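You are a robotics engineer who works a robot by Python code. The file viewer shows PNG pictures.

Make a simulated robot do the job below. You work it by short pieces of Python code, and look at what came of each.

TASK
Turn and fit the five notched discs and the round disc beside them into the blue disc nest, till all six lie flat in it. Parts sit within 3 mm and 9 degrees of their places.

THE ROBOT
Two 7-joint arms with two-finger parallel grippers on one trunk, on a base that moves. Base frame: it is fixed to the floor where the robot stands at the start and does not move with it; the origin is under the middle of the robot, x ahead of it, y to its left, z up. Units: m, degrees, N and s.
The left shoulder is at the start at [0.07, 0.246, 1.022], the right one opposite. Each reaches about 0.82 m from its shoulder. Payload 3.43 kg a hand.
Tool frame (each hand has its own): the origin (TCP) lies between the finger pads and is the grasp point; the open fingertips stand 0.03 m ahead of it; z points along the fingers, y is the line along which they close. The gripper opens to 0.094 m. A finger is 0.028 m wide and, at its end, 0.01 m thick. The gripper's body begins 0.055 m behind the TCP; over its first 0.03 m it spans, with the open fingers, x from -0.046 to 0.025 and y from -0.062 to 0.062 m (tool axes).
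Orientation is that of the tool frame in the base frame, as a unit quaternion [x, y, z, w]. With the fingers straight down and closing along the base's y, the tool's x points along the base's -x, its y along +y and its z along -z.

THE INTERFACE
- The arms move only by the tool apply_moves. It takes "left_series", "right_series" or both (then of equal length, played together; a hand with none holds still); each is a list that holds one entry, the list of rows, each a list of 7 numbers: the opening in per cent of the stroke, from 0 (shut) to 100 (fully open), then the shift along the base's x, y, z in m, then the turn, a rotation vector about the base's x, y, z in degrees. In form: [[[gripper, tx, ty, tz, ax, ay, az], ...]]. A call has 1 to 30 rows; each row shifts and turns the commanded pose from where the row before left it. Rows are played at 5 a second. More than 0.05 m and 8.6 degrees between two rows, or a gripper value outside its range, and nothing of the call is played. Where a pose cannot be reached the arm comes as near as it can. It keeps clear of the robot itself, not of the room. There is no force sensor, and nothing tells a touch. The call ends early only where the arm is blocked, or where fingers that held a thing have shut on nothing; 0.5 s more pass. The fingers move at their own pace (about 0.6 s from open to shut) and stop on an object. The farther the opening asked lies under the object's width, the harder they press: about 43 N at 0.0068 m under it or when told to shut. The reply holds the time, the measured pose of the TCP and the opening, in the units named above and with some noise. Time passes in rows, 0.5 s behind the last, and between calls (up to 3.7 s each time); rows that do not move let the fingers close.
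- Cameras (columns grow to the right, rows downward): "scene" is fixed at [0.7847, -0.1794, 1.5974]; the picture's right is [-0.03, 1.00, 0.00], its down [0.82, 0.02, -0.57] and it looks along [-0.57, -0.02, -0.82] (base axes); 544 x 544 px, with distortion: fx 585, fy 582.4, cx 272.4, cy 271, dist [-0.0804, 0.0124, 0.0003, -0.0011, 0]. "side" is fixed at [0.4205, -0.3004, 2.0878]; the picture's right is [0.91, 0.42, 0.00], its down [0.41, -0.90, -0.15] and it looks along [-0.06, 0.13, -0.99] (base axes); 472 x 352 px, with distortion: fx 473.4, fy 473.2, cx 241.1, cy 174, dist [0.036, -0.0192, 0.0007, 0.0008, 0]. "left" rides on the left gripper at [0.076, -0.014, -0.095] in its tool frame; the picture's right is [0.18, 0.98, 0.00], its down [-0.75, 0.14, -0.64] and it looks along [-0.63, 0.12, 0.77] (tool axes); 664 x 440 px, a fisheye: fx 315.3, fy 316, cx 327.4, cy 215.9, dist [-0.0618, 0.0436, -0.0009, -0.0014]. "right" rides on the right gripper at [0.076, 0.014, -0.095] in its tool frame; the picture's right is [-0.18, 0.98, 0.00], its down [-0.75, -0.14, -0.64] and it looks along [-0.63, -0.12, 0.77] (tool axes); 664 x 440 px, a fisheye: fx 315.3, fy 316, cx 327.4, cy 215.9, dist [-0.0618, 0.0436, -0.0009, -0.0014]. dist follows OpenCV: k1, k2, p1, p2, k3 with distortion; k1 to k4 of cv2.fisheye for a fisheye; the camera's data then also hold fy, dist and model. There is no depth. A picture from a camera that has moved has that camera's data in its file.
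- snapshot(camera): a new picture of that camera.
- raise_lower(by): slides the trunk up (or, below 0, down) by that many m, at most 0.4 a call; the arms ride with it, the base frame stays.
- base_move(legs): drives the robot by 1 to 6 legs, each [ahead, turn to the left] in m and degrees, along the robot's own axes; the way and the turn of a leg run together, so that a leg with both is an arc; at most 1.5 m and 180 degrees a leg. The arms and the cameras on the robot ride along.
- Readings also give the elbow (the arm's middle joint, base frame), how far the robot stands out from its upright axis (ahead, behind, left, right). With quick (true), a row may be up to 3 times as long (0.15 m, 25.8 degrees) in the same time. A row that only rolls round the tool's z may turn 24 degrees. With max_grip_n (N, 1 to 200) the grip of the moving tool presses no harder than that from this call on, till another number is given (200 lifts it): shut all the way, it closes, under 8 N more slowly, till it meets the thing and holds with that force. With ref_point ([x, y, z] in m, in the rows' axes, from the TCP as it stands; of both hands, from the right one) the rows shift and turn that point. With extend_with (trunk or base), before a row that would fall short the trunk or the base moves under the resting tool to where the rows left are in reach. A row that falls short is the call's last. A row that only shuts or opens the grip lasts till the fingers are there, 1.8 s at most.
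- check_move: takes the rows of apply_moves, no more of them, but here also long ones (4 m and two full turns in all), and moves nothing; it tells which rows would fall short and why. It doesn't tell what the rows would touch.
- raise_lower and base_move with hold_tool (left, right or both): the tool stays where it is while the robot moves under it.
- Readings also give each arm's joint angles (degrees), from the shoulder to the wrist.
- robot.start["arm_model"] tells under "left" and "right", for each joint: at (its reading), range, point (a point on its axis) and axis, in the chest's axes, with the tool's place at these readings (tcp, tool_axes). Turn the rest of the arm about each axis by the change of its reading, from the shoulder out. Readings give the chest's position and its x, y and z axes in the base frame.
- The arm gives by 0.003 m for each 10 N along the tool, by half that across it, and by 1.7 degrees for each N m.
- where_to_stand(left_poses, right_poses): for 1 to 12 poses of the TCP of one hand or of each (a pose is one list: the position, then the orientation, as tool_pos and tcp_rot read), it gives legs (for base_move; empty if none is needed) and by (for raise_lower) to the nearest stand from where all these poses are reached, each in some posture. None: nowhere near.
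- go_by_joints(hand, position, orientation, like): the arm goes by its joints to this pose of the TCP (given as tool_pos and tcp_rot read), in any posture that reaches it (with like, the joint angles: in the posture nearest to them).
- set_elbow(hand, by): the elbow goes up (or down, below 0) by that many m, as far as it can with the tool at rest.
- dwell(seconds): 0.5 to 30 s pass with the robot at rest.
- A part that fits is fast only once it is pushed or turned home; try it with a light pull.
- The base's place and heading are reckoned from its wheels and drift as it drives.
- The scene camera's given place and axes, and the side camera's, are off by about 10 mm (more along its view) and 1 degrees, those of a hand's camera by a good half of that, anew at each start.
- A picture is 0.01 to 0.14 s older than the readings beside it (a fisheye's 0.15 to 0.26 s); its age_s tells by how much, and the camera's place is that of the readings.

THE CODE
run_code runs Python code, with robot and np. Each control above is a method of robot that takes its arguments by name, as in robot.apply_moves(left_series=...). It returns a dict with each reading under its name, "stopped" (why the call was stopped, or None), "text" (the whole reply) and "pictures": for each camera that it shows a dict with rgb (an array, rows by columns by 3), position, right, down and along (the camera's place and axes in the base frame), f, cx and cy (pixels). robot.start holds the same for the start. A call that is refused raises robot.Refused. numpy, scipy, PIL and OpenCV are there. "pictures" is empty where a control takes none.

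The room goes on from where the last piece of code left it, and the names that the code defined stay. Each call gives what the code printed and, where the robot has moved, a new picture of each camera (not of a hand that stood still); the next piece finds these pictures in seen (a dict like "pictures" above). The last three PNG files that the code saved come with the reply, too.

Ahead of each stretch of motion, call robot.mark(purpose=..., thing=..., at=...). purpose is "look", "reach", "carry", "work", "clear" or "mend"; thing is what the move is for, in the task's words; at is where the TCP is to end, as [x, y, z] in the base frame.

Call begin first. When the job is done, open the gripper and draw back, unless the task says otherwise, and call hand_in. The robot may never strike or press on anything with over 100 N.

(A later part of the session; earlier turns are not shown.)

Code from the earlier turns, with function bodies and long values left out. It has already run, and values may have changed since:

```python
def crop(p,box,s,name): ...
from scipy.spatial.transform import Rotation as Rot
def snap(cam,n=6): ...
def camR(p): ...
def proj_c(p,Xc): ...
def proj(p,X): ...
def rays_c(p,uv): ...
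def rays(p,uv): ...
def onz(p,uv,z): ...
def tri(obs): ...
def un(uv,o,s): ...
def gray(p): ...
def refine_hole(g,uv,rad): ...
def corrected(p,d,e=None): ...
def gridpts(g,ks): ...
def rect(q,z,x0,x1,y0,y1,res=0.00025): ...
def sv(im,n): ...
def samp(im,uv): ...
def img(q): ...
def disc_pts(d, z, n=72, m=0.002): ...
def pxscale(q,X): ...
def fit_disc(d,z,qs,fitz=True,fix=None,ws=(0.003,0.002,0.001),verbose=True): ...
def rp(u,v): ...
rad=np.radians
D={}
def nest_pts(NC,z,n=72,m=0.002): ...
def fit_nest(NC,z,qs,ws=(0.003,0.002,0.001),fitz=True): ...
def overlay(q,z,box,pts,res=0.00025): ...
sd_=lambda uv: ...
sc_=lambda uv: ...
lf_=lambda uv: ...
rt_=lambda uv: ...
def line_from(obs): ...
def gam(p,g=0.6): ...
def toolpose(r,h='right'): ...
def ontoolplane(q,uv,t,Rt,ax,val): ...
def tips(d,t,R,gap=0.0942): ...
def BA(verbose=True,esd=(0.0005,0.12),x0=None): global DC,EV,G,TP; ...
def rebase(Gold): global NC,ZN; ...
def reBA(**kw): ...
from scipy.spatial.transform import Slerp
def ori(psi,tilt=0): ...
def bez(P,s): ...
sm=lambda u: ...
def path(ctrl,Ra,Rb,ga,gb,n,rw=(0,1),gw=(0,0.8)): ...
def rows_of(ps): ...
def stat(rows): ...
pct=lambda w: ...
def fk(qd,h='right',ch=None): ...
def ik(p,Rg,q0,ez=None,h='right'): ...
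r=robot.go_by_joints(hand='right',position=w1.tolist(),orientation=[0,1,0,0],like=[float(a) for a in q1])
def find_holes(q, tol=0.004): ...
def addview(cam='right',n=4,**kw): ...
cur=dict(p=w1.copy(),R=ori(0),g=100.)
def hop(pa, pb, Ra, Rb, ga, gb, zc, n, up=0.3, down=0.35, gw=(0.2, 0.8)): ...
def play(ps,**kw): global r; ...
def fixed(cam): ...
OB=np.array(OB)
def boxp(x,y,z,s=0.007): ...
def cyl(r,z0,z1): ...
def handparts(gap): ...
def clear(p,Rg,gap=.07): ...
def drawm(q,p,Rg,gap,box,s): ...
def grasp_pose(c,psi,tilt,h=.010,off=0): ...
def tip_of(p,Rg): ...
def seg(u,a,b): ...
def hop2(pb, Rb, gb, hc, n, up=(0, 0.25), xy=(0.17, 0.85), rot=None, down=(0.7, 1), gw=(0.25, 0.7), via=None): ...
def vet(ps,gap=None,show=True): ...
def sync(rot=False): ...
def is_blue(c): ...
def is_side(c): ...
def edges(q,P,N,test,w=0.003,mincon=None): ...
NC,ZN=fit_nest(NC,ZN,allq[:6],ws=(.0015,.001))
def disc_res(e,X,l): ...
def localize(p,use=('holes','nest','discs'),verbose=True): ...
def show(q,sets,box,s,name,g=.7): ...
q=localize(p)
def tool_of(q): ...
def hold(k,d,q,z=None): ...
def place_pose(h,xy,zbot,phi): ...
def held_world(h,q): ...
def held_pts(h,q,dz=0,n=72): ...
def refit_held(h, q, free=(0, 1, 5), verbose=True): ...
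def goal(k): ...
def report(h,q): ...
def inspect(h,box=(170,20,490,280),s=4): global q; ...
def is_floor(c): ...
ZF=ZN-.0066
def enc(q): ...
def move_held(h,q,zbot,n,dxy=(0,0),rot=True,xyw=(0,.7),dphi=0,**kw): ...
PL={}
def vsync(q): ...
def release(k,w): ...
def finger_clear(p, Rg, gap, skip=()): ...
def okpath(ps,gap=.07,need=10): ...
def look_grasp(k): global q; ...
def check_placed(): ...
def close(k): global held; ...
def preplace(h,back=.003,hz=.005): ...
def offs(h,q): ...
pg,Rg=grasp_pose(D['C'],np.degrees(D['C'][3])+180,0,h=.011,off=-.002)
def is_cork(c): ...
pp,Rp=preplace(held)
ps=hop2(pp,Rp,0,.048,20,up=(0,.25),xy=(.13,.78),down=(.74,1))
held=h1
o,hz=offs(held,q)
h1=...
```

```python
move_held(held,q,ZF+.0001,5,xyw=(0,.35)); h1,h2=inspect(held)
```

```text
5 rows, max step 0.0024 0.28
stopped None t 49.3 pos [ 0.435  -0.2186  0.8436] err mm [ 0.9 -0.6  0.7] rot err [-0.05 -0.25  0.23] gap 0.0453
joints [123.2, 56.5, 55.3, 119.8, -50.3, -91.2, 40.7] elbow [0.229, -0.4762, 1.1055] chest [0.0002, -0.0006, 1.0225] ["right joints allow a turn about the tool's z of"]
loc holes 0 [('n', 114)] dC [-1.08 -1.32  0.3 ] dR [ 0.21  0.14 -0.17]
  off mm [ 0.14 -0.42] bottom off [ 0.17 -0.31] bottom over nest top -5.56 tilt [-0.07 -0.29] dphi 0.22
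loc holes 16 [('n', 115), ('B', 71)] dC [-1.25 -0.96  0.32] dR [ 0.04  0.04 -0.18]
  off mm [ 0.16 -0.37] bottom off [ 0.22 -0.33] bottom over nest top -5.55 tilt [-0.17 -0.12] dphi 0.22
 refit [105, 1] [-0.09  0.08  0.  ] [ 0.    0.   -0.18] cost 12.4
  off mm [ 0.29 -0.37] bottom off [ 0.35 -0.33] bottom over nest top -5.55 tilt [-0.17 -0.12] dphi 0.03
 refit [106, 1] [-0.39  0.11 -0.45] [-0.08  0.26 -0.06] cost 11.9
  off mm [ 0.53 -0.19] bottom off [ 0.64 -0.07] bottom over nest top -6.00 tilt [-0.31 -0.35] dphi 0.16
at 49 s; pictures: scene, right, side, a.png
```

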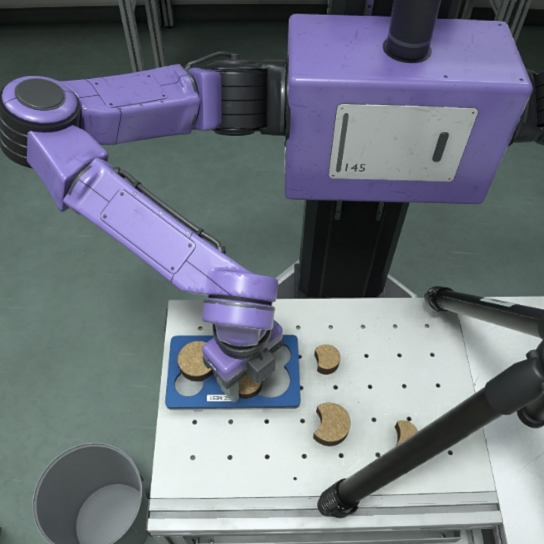

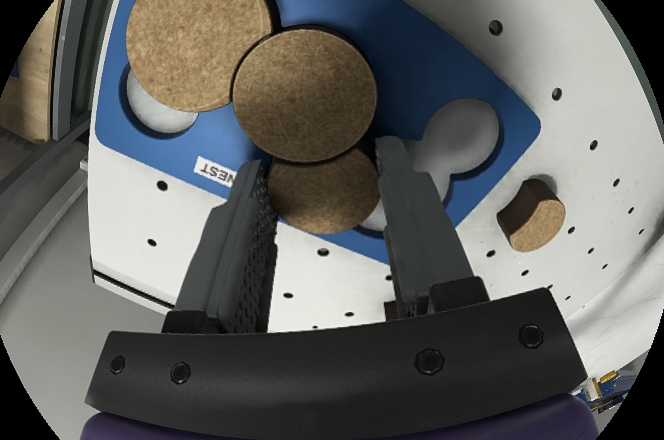

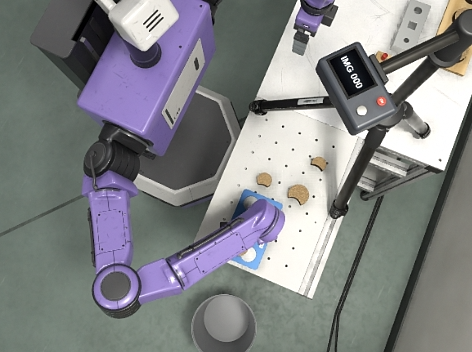

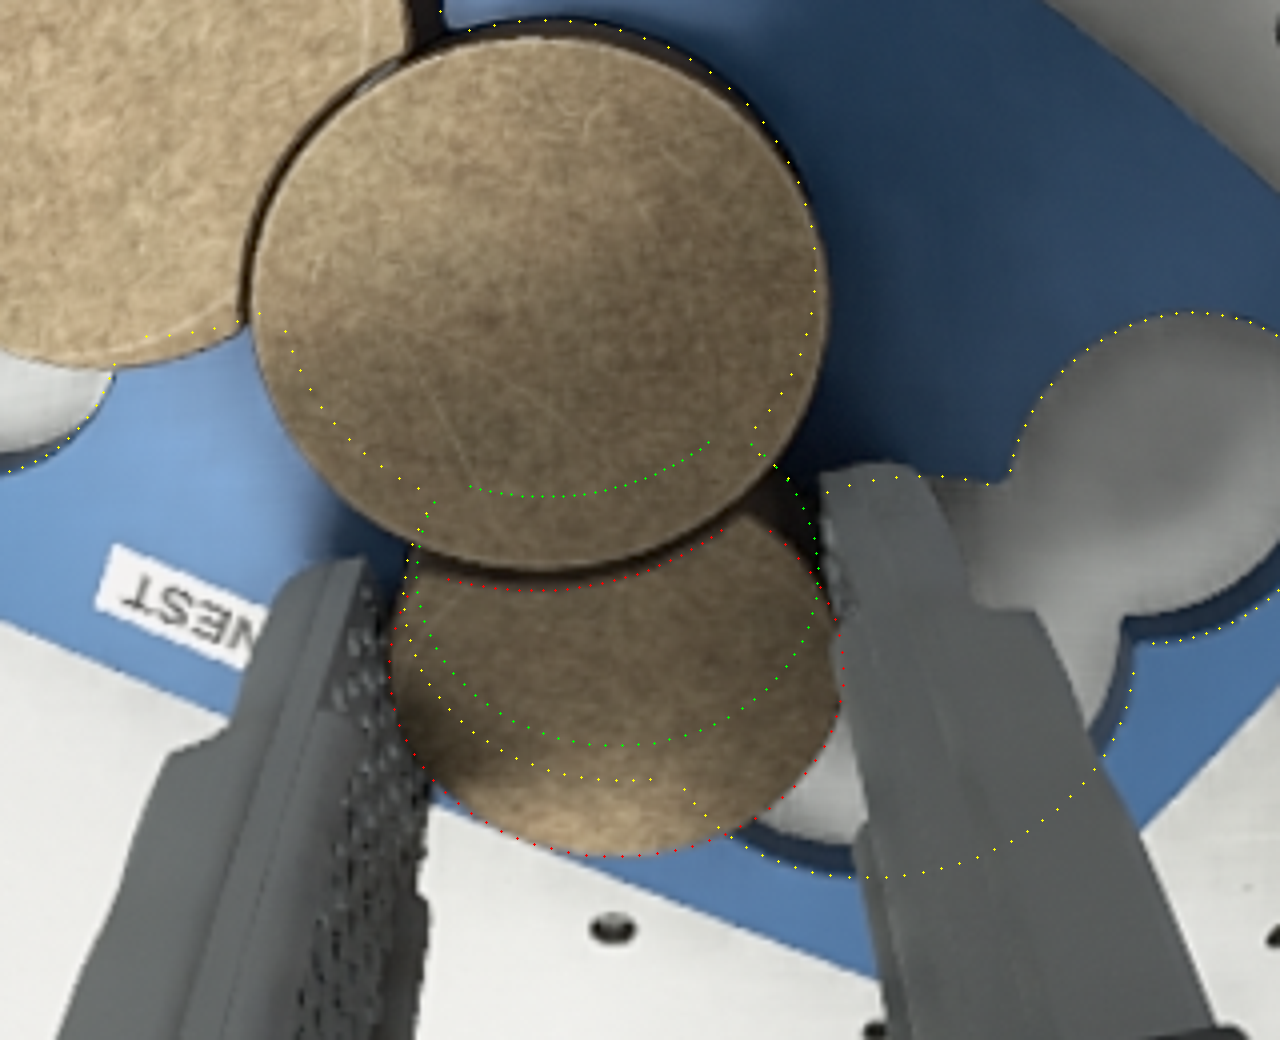

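```python
release('C',.057)
pg,Rg=grasp_pose(D['E'],np.degrees(D['E'][3])+180,0,h=.011,off=.002)
print(finger_clear(pg,Rg,.069),clear(pg,Rg,.069))
ps=hop2(pg,Rg,pct(.069),.046,16,up=(0,.28),xy=(.2,.76),down=(.65,1),gw=(.25,.6))
if okpath(ps,.069):
    robot.mark(purpose='reach',thing='notched disc',at=pg.tolist()); play(ps)
    h=look_grasp('E'); check_placed()
```

```text
1 rows, max step 0.0 0.0
stopped None t 49.8 pos [ 0.4351 -0.2186  0.8434] err mm [ 0.9 -0.2 -0.4] rot err [-0.16 -0.08  0.02] gap 0.0574
joints [123.1, 56.5, 55.3, 119.8, -50.3, -91.2, 40.7] elbow [0.229, -0.4762, 1.1055] chest [0.0001, -0.0006, 1.0225] ["right joints allow a turn about the tool's z of"]
{'E': np.float64(6.8)} {'body': 28, 'box': 59, 'flange': 54, 'wrist': 49, 'cam': 131, 'fing': 28}
tripod 28 every row is in reach
16 rows, max step 0.0223 5.54
stopped None t 53.4 pos [ 0.4937 -0.0981  0.838 ] err mm [ 0.3  0.2 -0.9] rot err [-0.16  0.01 -0.05] gap 0.0692
joints [110.2, 31.7, 67.4, 99.8, -47.8, -91.0, 7.4] elbow [0.3197, -0.3757, 1.1021] chest [0.0002, -0.0005, 1.022] ["right joints allow a turn about the tool's z of"]
loc holes 10 [('E', 76), ('B', 71), ('F', 37)] dC [-0.22 -0.26 -0.52] dR [ 0.08  0.06 -0.13]
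 refit [129, 67] [-0.   -0.05  0.  ] [0.   0.   0.33] cost 15.4
disc top in tool [ 2.41 -0.22 18.19] tip over board 0.011
R off [-0.31 -0.33] 
A off [-0.05 -0.74] 0.7
C off [ 0.7  -0.37] -0.1
at 53 s; pictures: scene, right, side, a.png
```

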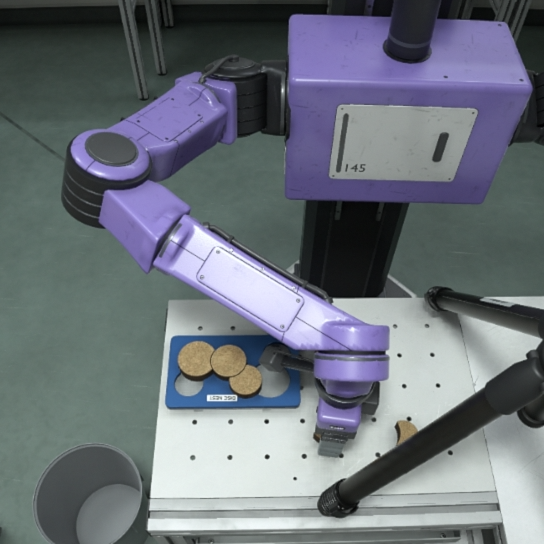

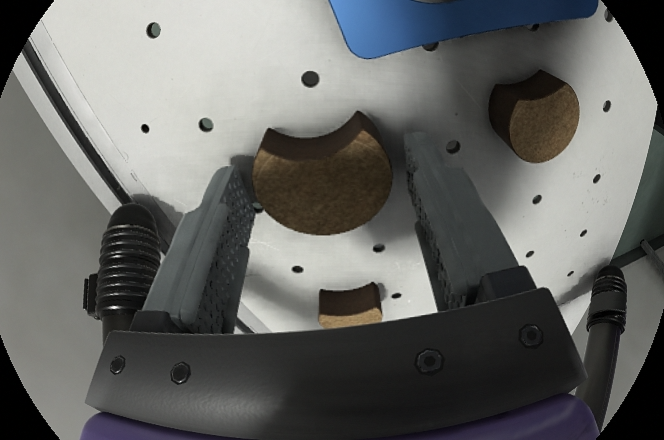

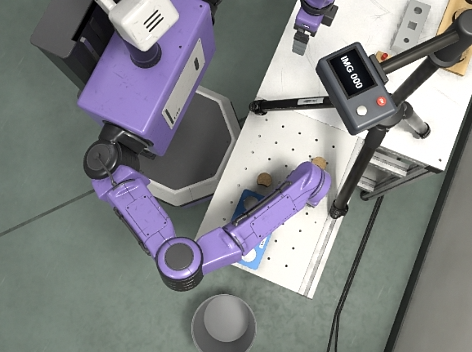

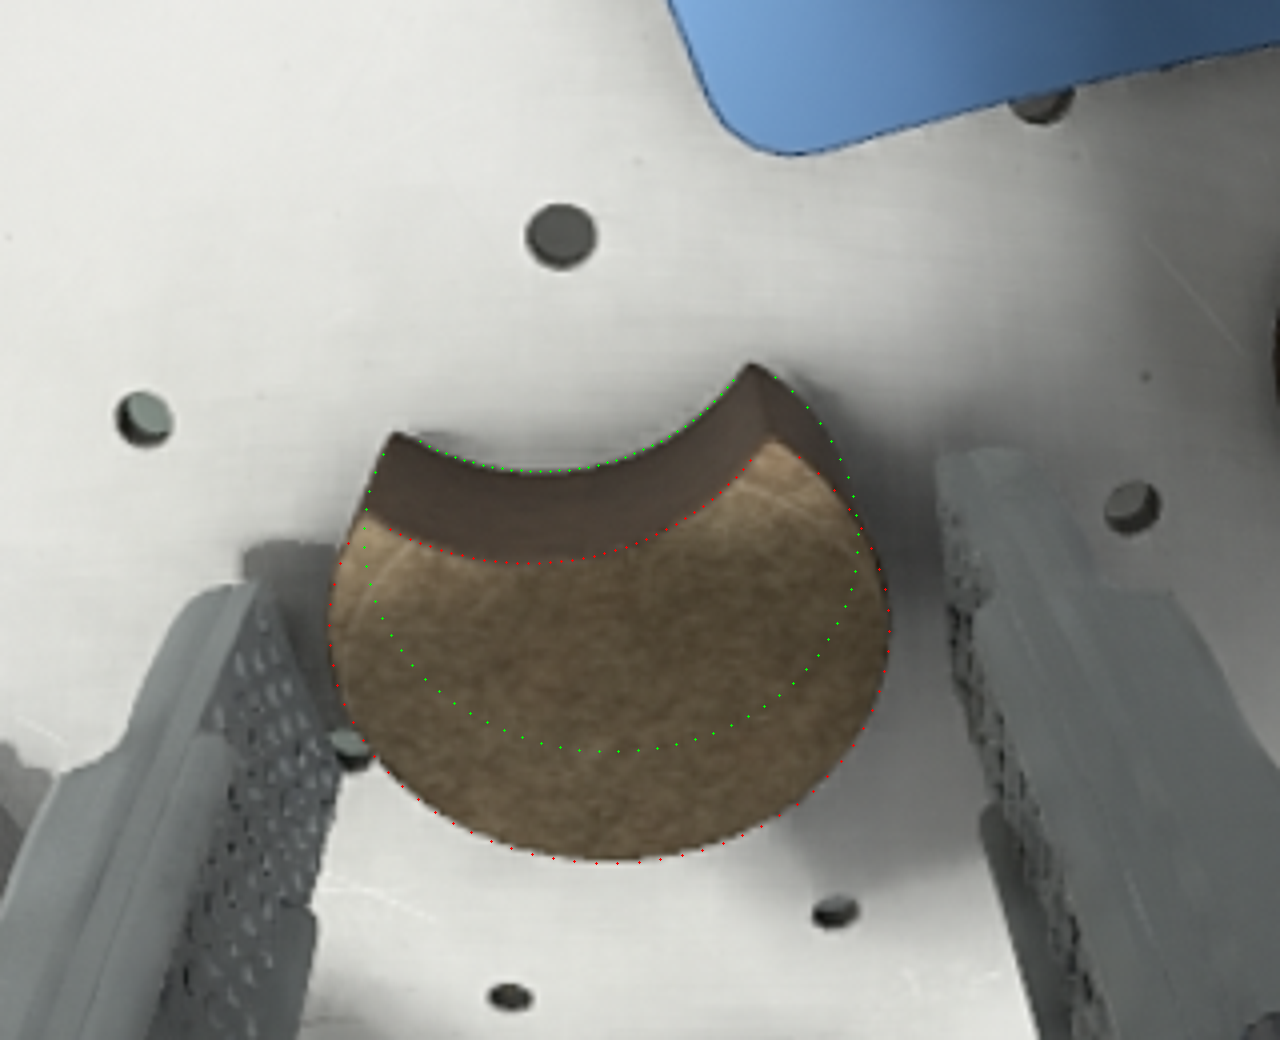

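```python
D['E'][2]=.0276
close('E')
pp,Rp=preplace(held); print(finger_clear(*place_pose(held,goal('E')[0],ZF,goal('E')[1]),.0552))
ps=hop2(pp,Rp,0,.046,15,up=(0,.3),xy=(.16,.78),down=(.7,1))
if .052<r['right_finger_gap']<.058 and okpath(ps,.056):
    robot.mark(purpose='carry',thing='notched disc',at=pp.tolist()); play(ps)
    h1,h2=inspect(held)
    for k in 'C':
        d,z=fit_disc(PL[k],ZF+.0196,[q],fitz=False,fix=[2,4,5],ws=(.002,.001)); print(k,(d[:2]-goal(k)[0])*1000,z-ZN)
```

```text
1 rows, max step 0.0 0.0
stopped None t 54.9 pos [ 0.494  -0.0991  0.8392] err mm [ 0.8 -1.3  0.3] rot err [-0.01 -0.06  0.08] gap 0.0553
joints [109.7, 31.9, 68.1, 99.7, -47.9, -91.7, 7.8] elbow [0.3199, -0.3759, 1.0974] chest [0.0001, -0.0005, 1.0218] ["right joints allow a turn about the tool's z of"]
loc holes 10 [('B', 71), ('F', 37)] dC [ 0.15  0.56 -1.97] dR [ 0.07  0.06 -0.02]
 refit [119, 67] [-0.11  0.05  0.  ] [0.   0.   0.36] cost 14.0
disc top in tool [ 2.09 -0.09 17.87] tip over board 0.0107
{'R': np.float64(17.5), 'C': np.float64(13.0)}
tripod 28 every row is in reach
15 rows, max step 0.0166 2.58
stopped None t 58.3 pos [ 0.4264 -0.1805  0.8543] err mm [-0.1 -2.1 -0.1] rot err [ 0.02 -0.34 -0.27] gap 0.0553
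joints [112.8, 54.0, 69.3, 120.8, -50.2, -97.9, -7.9] elbow [0.2538, -0.4634, 1.0901] chest [0.0003, -0.0001, 1.0238] ["right joints allow a turn about the tool's z of"]
loc holes 0 [('n', 36)] dC [0.77 0.89 0.25] dR [ 0.06 -0.02 -0.09]
  off mm [-0.75  1.64] bottom off [-0.63  1.67] bottom over nest top 5.65 tilt [-0.36 -0.1 ] dphi -0.22
loc holes 8 [('n', 37), ('B', 71)] dC [ 1.08  0.7  -0.19] dR [-0.09  0.09 -0.06]
  off mm [-0.68  1.18] bottom off [-0.6   1.16] bottom over nest top 5.02 tilt [-0.24  0.05] dphi -0.18
 refit [138, 38] [-0.03  0.05  0.  ] [ 0.    0.   -0.23] cost 24.9
  off mm [-0.64  1.22] bottom off [-0.55  1.2 ] bottom over nest top 5.02 tilt [-0.24  0.05] dphi -0.41
 refit [125, 63] [-2.06 -0.31 -2.99] [3.58 1.36 0.25] cost 19.8
  off mm [-1.39  3.14] bottom off [-0.18  3.85] bottom over nest top 2.03 tilt [-3.46 -2.04] dphi 0.12
  n [79] mad px 0.2 xy r [ 435.1 -217.9   22.7] z 824.6 phi -137.2 dist 38.0 rn 26.0 inner 12.0
C [ 0.05916491 -0.50756397] 0.0129999999999999
at 58 s; pictures: scene, right, side, a.png
```

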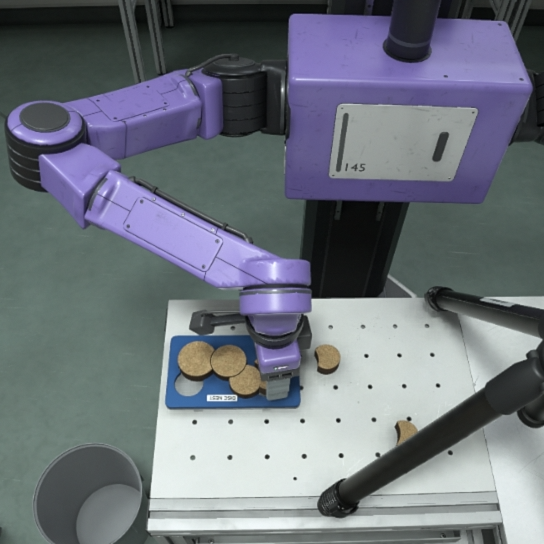

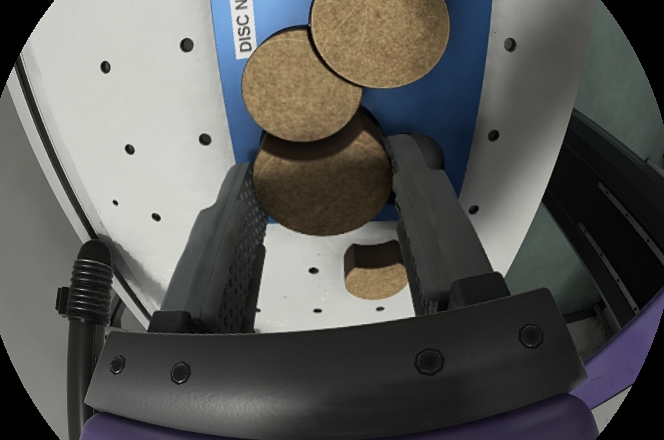

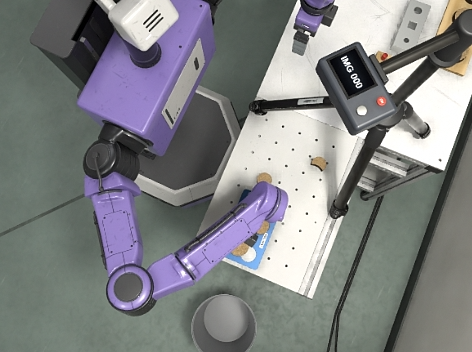

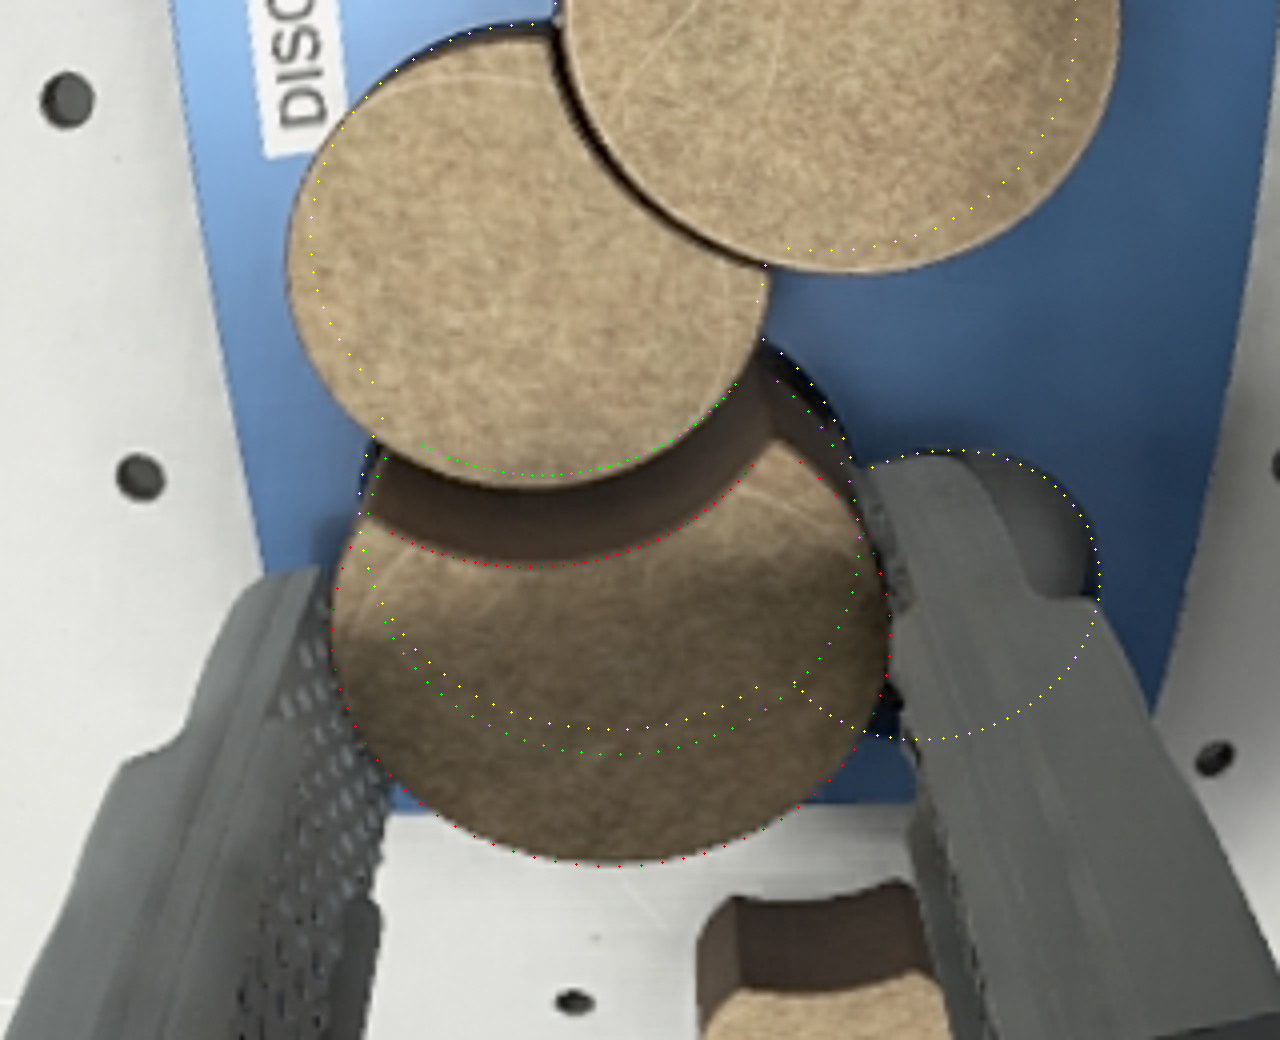

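```python
move_held(held,q,ZN+.0018,3,dxy=(0,-.0001))
h1,h2=inspect(held); o,hz=offs(held,q)
if np.linalg.norm(o)<.0009:
    move_held(held,q,ZF-.0002,5,dxy=(0,-.0001),xyw=(0,.35)); h1,h2=inspect(held)
```

```text
3 rows, max step 0.0017 0.16
stopped None t 59.2 pos [ 0.4276 -0.1799  0.8519] err mm [0.5 1.5 0.7] rot err [-0.03  0.14  0.21] gap 0.0553
joints [112.3, 53.7, 69.1, 120.4, -50.2, -97.7, -8.5] elbow [0.2531, -0.4638, 1.0863] chest [0.0004, -0.0, 1.0238] ["right joints allow a turn about the tool's z of"]
loc holes 0 [('n', 32)] dC [ 0.96  0.69 -0.91] dR [ 0.02 -0.05 -0.05]
  off mm [-0.02  1.8 ] bottom off [-0.05  1.77] bottom over nest top 0.87 tilt [0.1  0.08] dphi 0.13
loc holes 8 [('n', 31), ('B', 71)] dC [0.38 0.22 0.36] dR [-0.04 -0.29  0.1 ]
  off mm [-0.34  1.23] bottom off [-0.29  1.19] bottom over nest top 2.08 tilt [-0.14  0.13] dphi 0.27
 refit [134, 7] [-0.01  0.05  0.  ] [ 0.    0.   -0.26] cost 17.1
  off mm [-0.29  1.26] bottom off [-0.24  1.21] bottom over nest top 2.08 tilt [-0.14  0.13] dphi 0.01
 refit [133, 4] [0.15 0.01 0.21] [ 0.07 -0.77 -0.26] cost 12.5
  off mm [-0.3   1.09] bottom off [-0.16  0.79] bottom over nest top 2.29 tilt [-0.38  0.86] dphi 0.01
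at 59 s; pictures: scene, right, side, a.png
```

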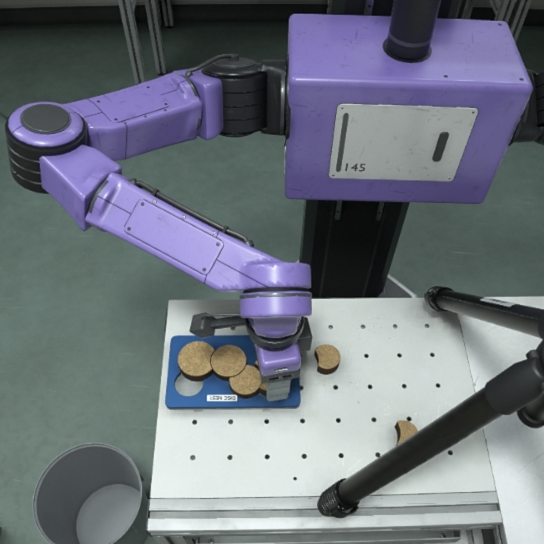

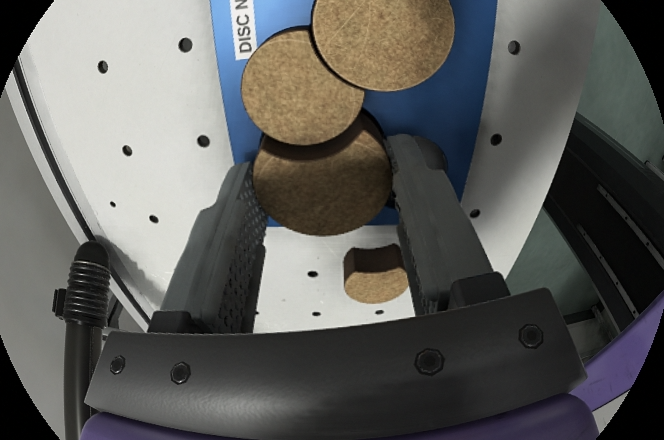

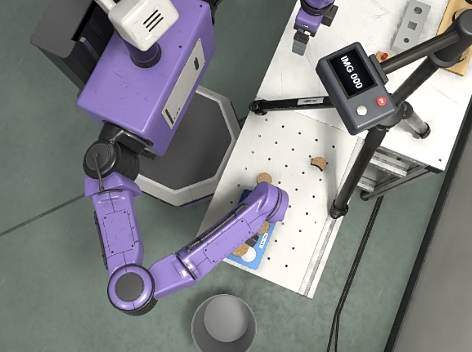

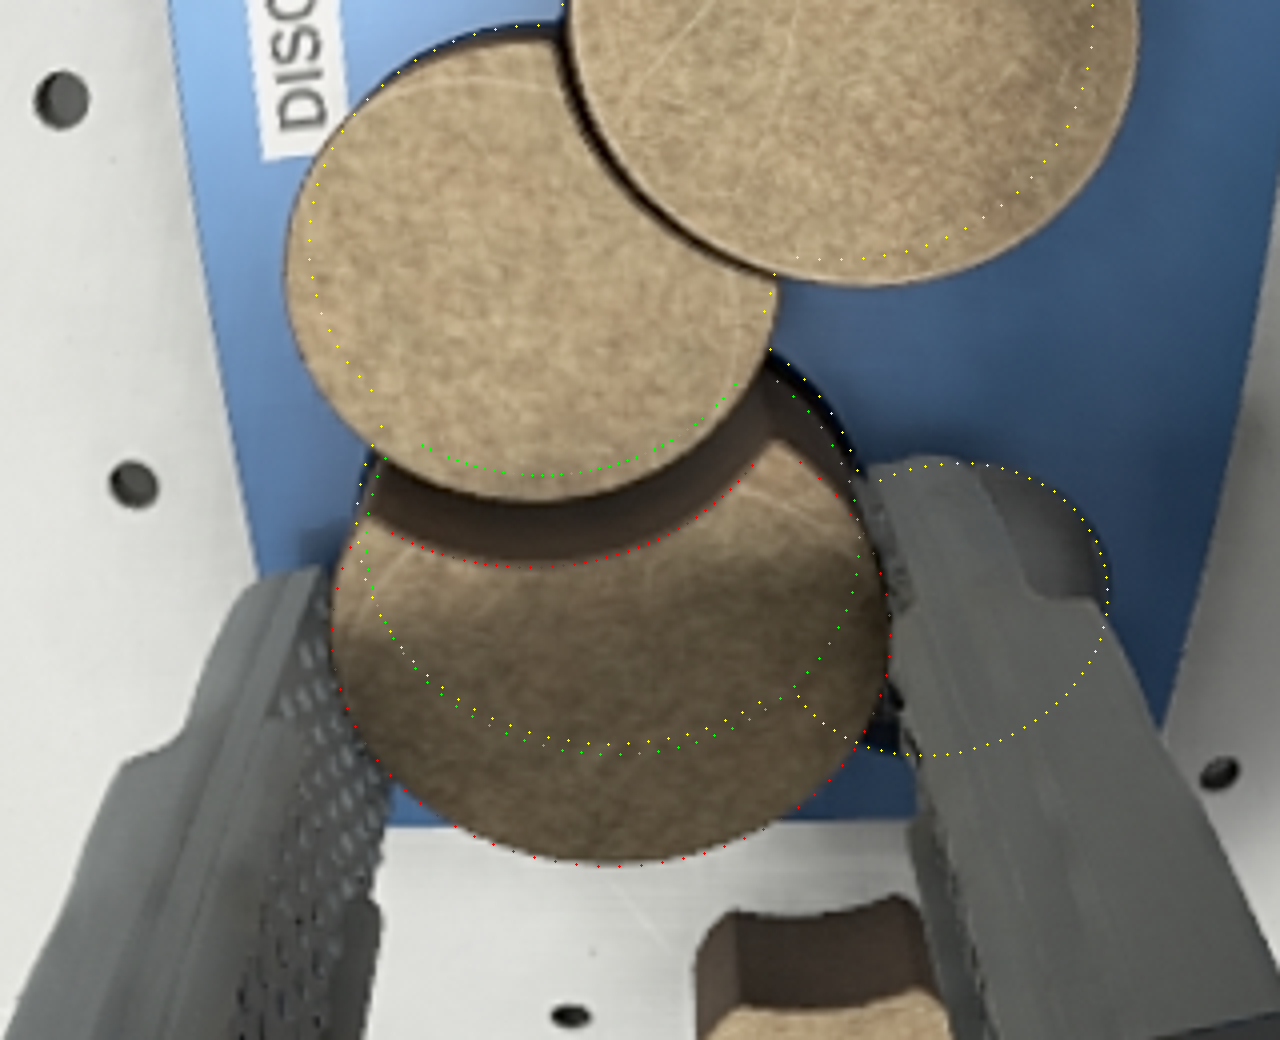

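```python
def move_held(h,q,zbot,n,dxy=(0,0),rot=True,xyw=(0,.7),zw=(0,1),dphi=0,tail=0,**kw):
    t,Rg=tool_of(q); X,Rd=held_world(h,q); xy,phi=goal(h['k']); ex=Rd.apply([1,0,0])
    if phi is None: phi=np.arctan2(ex[1],ex[0])
    Rn=(Rot.from_euler('z',phi+rad(dphi))*h['Rd'].inv()) if rot else Rg
    Xn=np.r_[xy+np.array(dxy),zbot+.02]; sl=Slerp([0,1],Rot.concatenate([Rg,Rn])); ps=[]
    for i in range(n+1):
        u=i/n; w=float(sm(seg(u,*xyw))); R_=sl(w); P=np.r_[X[:2]+(Xn-X)[:2]*w,X[2]+(Xn-X)[2]*sm(seg(u,*zw))]
        ps.append((P-R_.apply(h['X']),R_,0))
    robot.mark(purpose='carry',thing='notched disc',at=ps[-1][0].tolist())
    play(ps,**kw)
move_held(held,q,ZF,6,dxy=(0,-.0001),xyw=(0,.3),zw=(.12,1)); h1,h2=inspect(held)
```

```text
6 rows, max step 0.0024 0.2
stopped None t 60.5 pos [ 0.428  -0.1822  0.8442] err mm [ 0.9 -0.8  1.4] rot err [-0.03  0.14  0.14] gap 0.0553
joints [111.5, 53.8, 68.6, 120.2, -51.5, -96.8, -9.1] elbow [0.2559, -0.4619, 1.0837] chest [0.0001, 0.0001, 1.0238] ["right joints allow a turn about the tool's z of"]
loc holes 0 [('n', 33)] dC [-0.37  1.3  -0.33] dR [ 0.04  0.02 -0.  ]
  off mm [0.58 0.54] bottom off [0.51 0.55] bottom over nest top -6.29 tilt [ 0.2  -0.05] dphi 0.19
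loc holes 7 [('n', 35), ('B', 67)] dC [0.1  0.7  0.74] dR [-0.06  0.15 -0.04]
  off mm [ 0.86 -0.24] bottom off [ 0.75 -0.26] bottom over nest top -5.34 tilt [0.33 0.05] dphi 0.16
 refit [115] [-0.04  0.09  0.  ] [ 0.   0.  -0.3] cost 13.9
  off mm [ 0.95 -0.18] bottom off [ 0.83 -0.2 ] bottom over nest top -5.34 tilt [0.33 0.05] dphi -0.14
 refit [116, 1] [-0.05  0.01 -0.02] [ 0.59 -0.31 -0.34] cost 12.4
  off mm [ 0.86 -0.19] bottom off [ 0.97 -0.27] bottom over nest top -5.36 tilt [-0.31  0.24] dphi -0.18
at 60 s; pictures: scene, right, side, a.png
```

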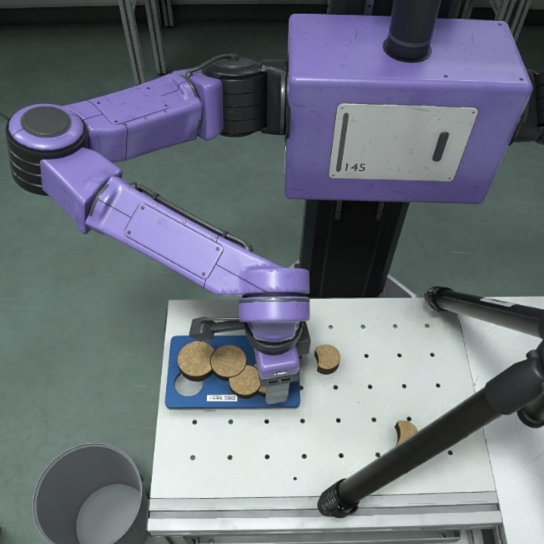

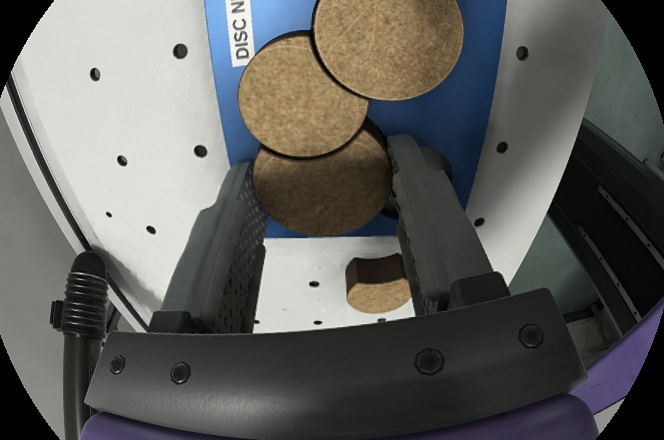

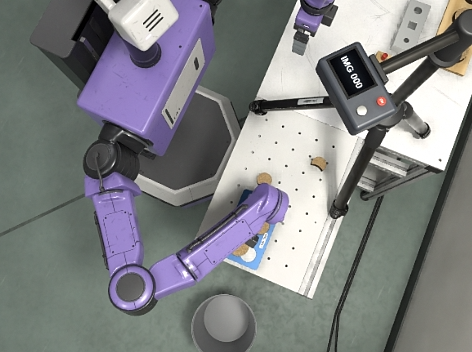

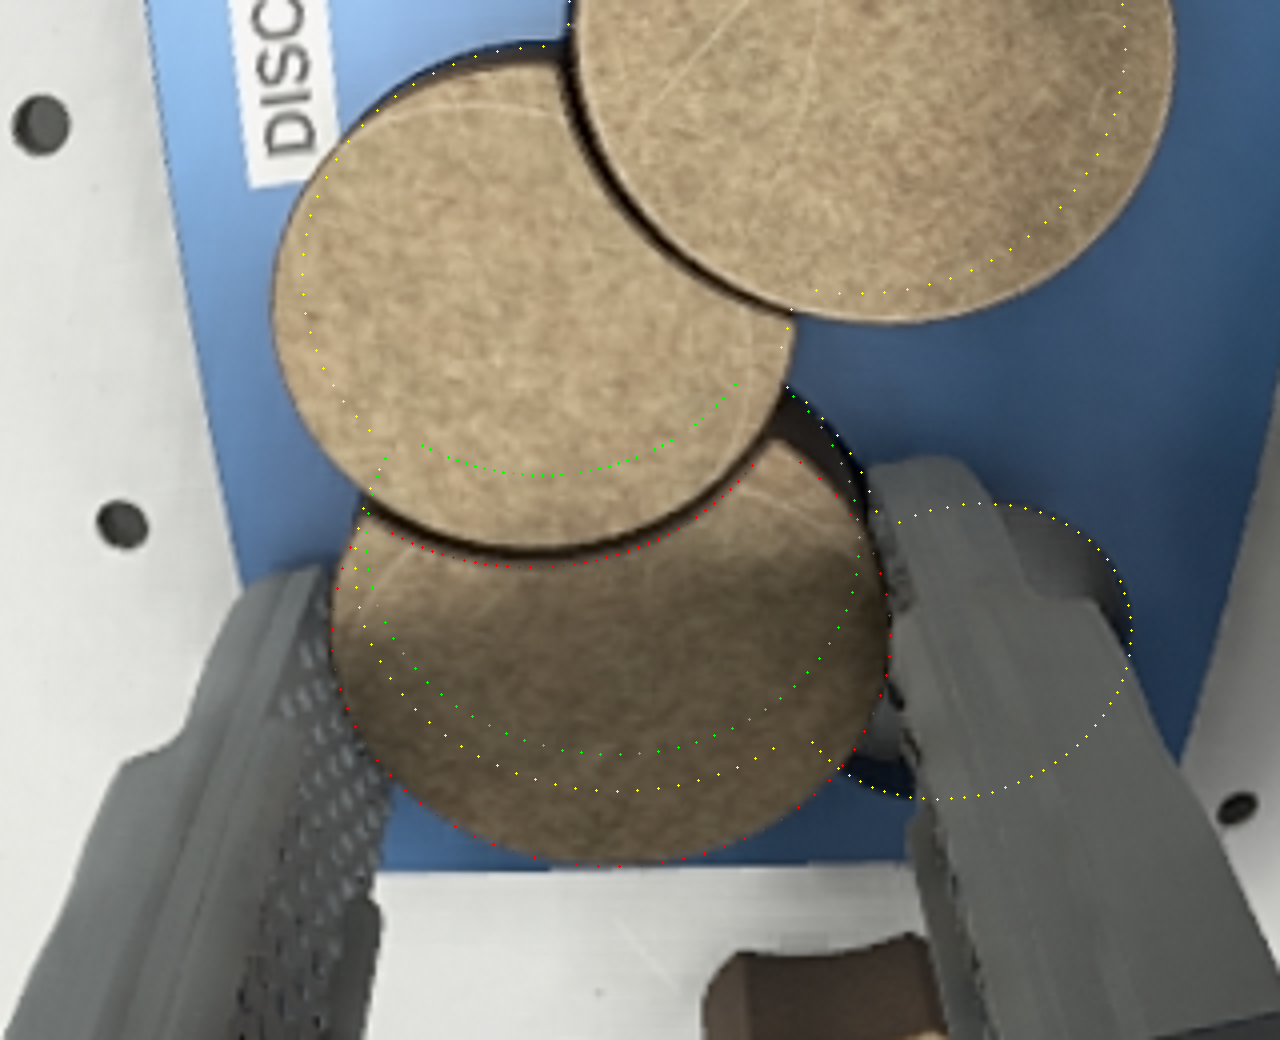

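```python
vsync(q)
def place_clear(h,gap):
    p,Rg=place_pose(h,goal(h['k'])[0],ZF,goal(h['k'])[1]); hh=gap/2
    P=np.vstack([boxp((-.014,.014),(s*hh,s*(hh+.012))[::s],(.005,TP[2]),.001) for s in(1,-1)])[:,:3]; X=p+Rg.apply(P); low=X[:,2].min()-ZN; X=X[X[:,2]<ZF+.0205]
    return {k:round(float((np.linalg.norm(X[:,:2]-e[:2],axis=1)-e[2]).min()*1000),1) for k,e in PL.items()},round(low*1000,1)
print(np.degrees(D['F'][3])+180)
for psi in (77,80,83):
    for tl_ in (-12,-16):
        for of in (.007,.009):
            pg,Rg=grasp_pose(D['F'],psi,tl_,h=.011,off=of)
            hh=dict(k='F',d=D['F'],X=Rg.inv().apply(np.r_[D['F'][:2],G[2]+.02]-pg),Rd=Rg.inv()*Rot.from_euler('z',D['F'][3]))
            c=clear(pg,Rg,.054); c2=clear(pg+[0,0,.02],Rg,.054)
            print(psi,tl_,of,c['body'],c['wrist'],c2['body'],c2['wrist'],place_clear(hh,.039))
```

```text
83.01337787369303
77 -12 0.007 17 13 12 14 ({'R': 16.6, 'A': 1.7, 'C': 26.5}, np.float64(2.9))
77 -12 0.009 17 12 13 13 ({'R': 18.5, 'A': 3.4, 'C': 27.5}, np.float64(3.4))
77 -16 0.007 16 21 12 22 ({'R': 15.7, 'A': 0.9, 'C': 26.0}, np.float64(2.5))
77 -16 0.009 16 20 12 21 ({'R': 17.9, 'A': 2.8, 'C': 27.2}, np.float64(3.0))
80 -12 0.007 15 11 12 12 ({'R': 15.1, 'A': 2.8, 'C': 26.1}, np.float64(2.9))
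80 -12 0.009 15 11 12 11 ({'R': 17.0, 'A': 4.4, 'C': 27.0}, np.float64(3.4))
80 -16 0.007 15 19 11 20 ({'R': 14.2, 'A': 2.1, 'C': 25.7}, np.float64(2.5))
80 -16 0.009 15 18 12 19 ({'R': 16.3, 'A': 3.9, 'C': 26.7}, np.float64(3.0))
83 -12 0.007 14 10 11 10 ({'R': 13.6, 'A': 3.9, 'C': 25.8}, np.float64(2.9))
83 -12 0.009 14 9 11 10 ({'R': 15.5, 'A': 5.5, 'C': 26.6}, np.float64(3.4))
83 -16 0.007 14 16 11 18 ({'R': 12.8, 'A': 3.2, 'C': 25.5}, np.float64(2.5))
83 -16 0.009 14 15 11 17 ({'R': 14.9, 'A': 5.0, 'C': 26.3}, np.float64(3.0))
at 60 s; pictures: none, as the robot has not moved
```

```python
release('E',.067)
pg,Rg=grasp_pose(D['F'],82,-15,h=.0115,off=.008)
pre=pg+[-.008,-.014,.02]
ps=hop2(pre,Rg,pct(.054),.048,19,up=(0,.25),xy=(.17,1),rot=(.17,.65),down=(.65,1),gw=(.3,.6),via=[.45,-.05])
vet(ps,gap=.054)
if okpath(ps,.054):
    robot.mark(purpose='reach',thing='notched disc',at=pre.tolist()); play(ps)
    h=look_grasp('F'); check_placed()
    qs_=fixed('scene'); qd_=fixed('side'); print(clear(cur['p'],cur['R'],.054))
    sv(drawm(qd_,cur['p'],cur['R'],.054,(240,70,420,240),5),'b.png')
    show(q,[(OB[:,:3],(255,0,0))],(0,0,664,440),2,'c.png')
```

```text
1 rows, max step 0.0 0.0
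stopped None t 60.9 pos [ 0.4286 -0.1813  0.8409] err mm [ 0.5  0.2 -3.2] rot err [ 0.11 -0.26 -0.02] gap 0.0672
joints [111.3, 53.7, 68.4, 120.3, -51.9, -96.5, -9.2] elbow [0.2524, -0.4653, 1.0819] chest [0.0005, -0.0, 1.0237] ["right joints allow a turn about the tool's z of"]
[ 428. -182.   16.] body 115 | [ 428. -182.   20.] body 116 | [ 428. -182.   28.] body 119 | [ 428. -182.   38.] body 122 | [ 428. -180.   46.] body 125 | [ 430. -173.   48.] fing 122 | [ 432. -161.   48.] fing 115 | [ 435. -146.   48.] fing 106 | [ 439. -128.   48.] body 97 | [ 444. -110.   48.] body 87 | [450. -92.  48.] body 76 | [457. -74.  48.] body 65 | [464. -58.  48.] body 56 | [472. -44.  48.] body 47 | [479. -32.  46.] body 39 | [486. -23.  43.] body 31 | [493. -16.  40.] body 24 | [498. -11.  37.] body 19 | [501.  -8.  34.] body 17 | [502.  -7.  34.] body 16 | 
19 rows, max step 0.0184 3.41
every row is in reach
tripod 16 every row is in reach
19 rows, max step 0.0184 3.41
stopped None t 65.2 pos [ 0.5012 -0.0152  0.8578] err mm [-0.3 -1.2 -2.7] rot err [ 0.13 -0.4  -0.23] gap 0.0552
joints [105.8, 27.5, 74.8, 96.5, -50.7, -78.4, 5.3] elbow [0.3309, -0.3575, 1.0869] chest [-0.0006, 0.0006, 1.0224] ["right joints allow a turn about the tool's z of"]
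loc holes 7 [('F', 63)] dC [0.11 0.11 0.86] dR [ 0.02  0.19 -0.03]
 refit [102, 45] [-0.01 -0.03  0.  ] [0.   0.   0.57] cost 9.9
disc top in tool [-4.23 -6.82 40.25] tip over board 0.0315
R off [ 0.03 -0.43] 
A off [ 0.13 -0.88] 0.5
C off [ 1.26 -0.8 ] -1.0
E off [1.05 0.23] -0.8
{'body': 18, 'box': 58, 'flange': 37, 'wrist': 32, 'cam': 99, 'fing': 36}
at 65 s; pictures: scene, right, side, a.png, b.png, c.png
```

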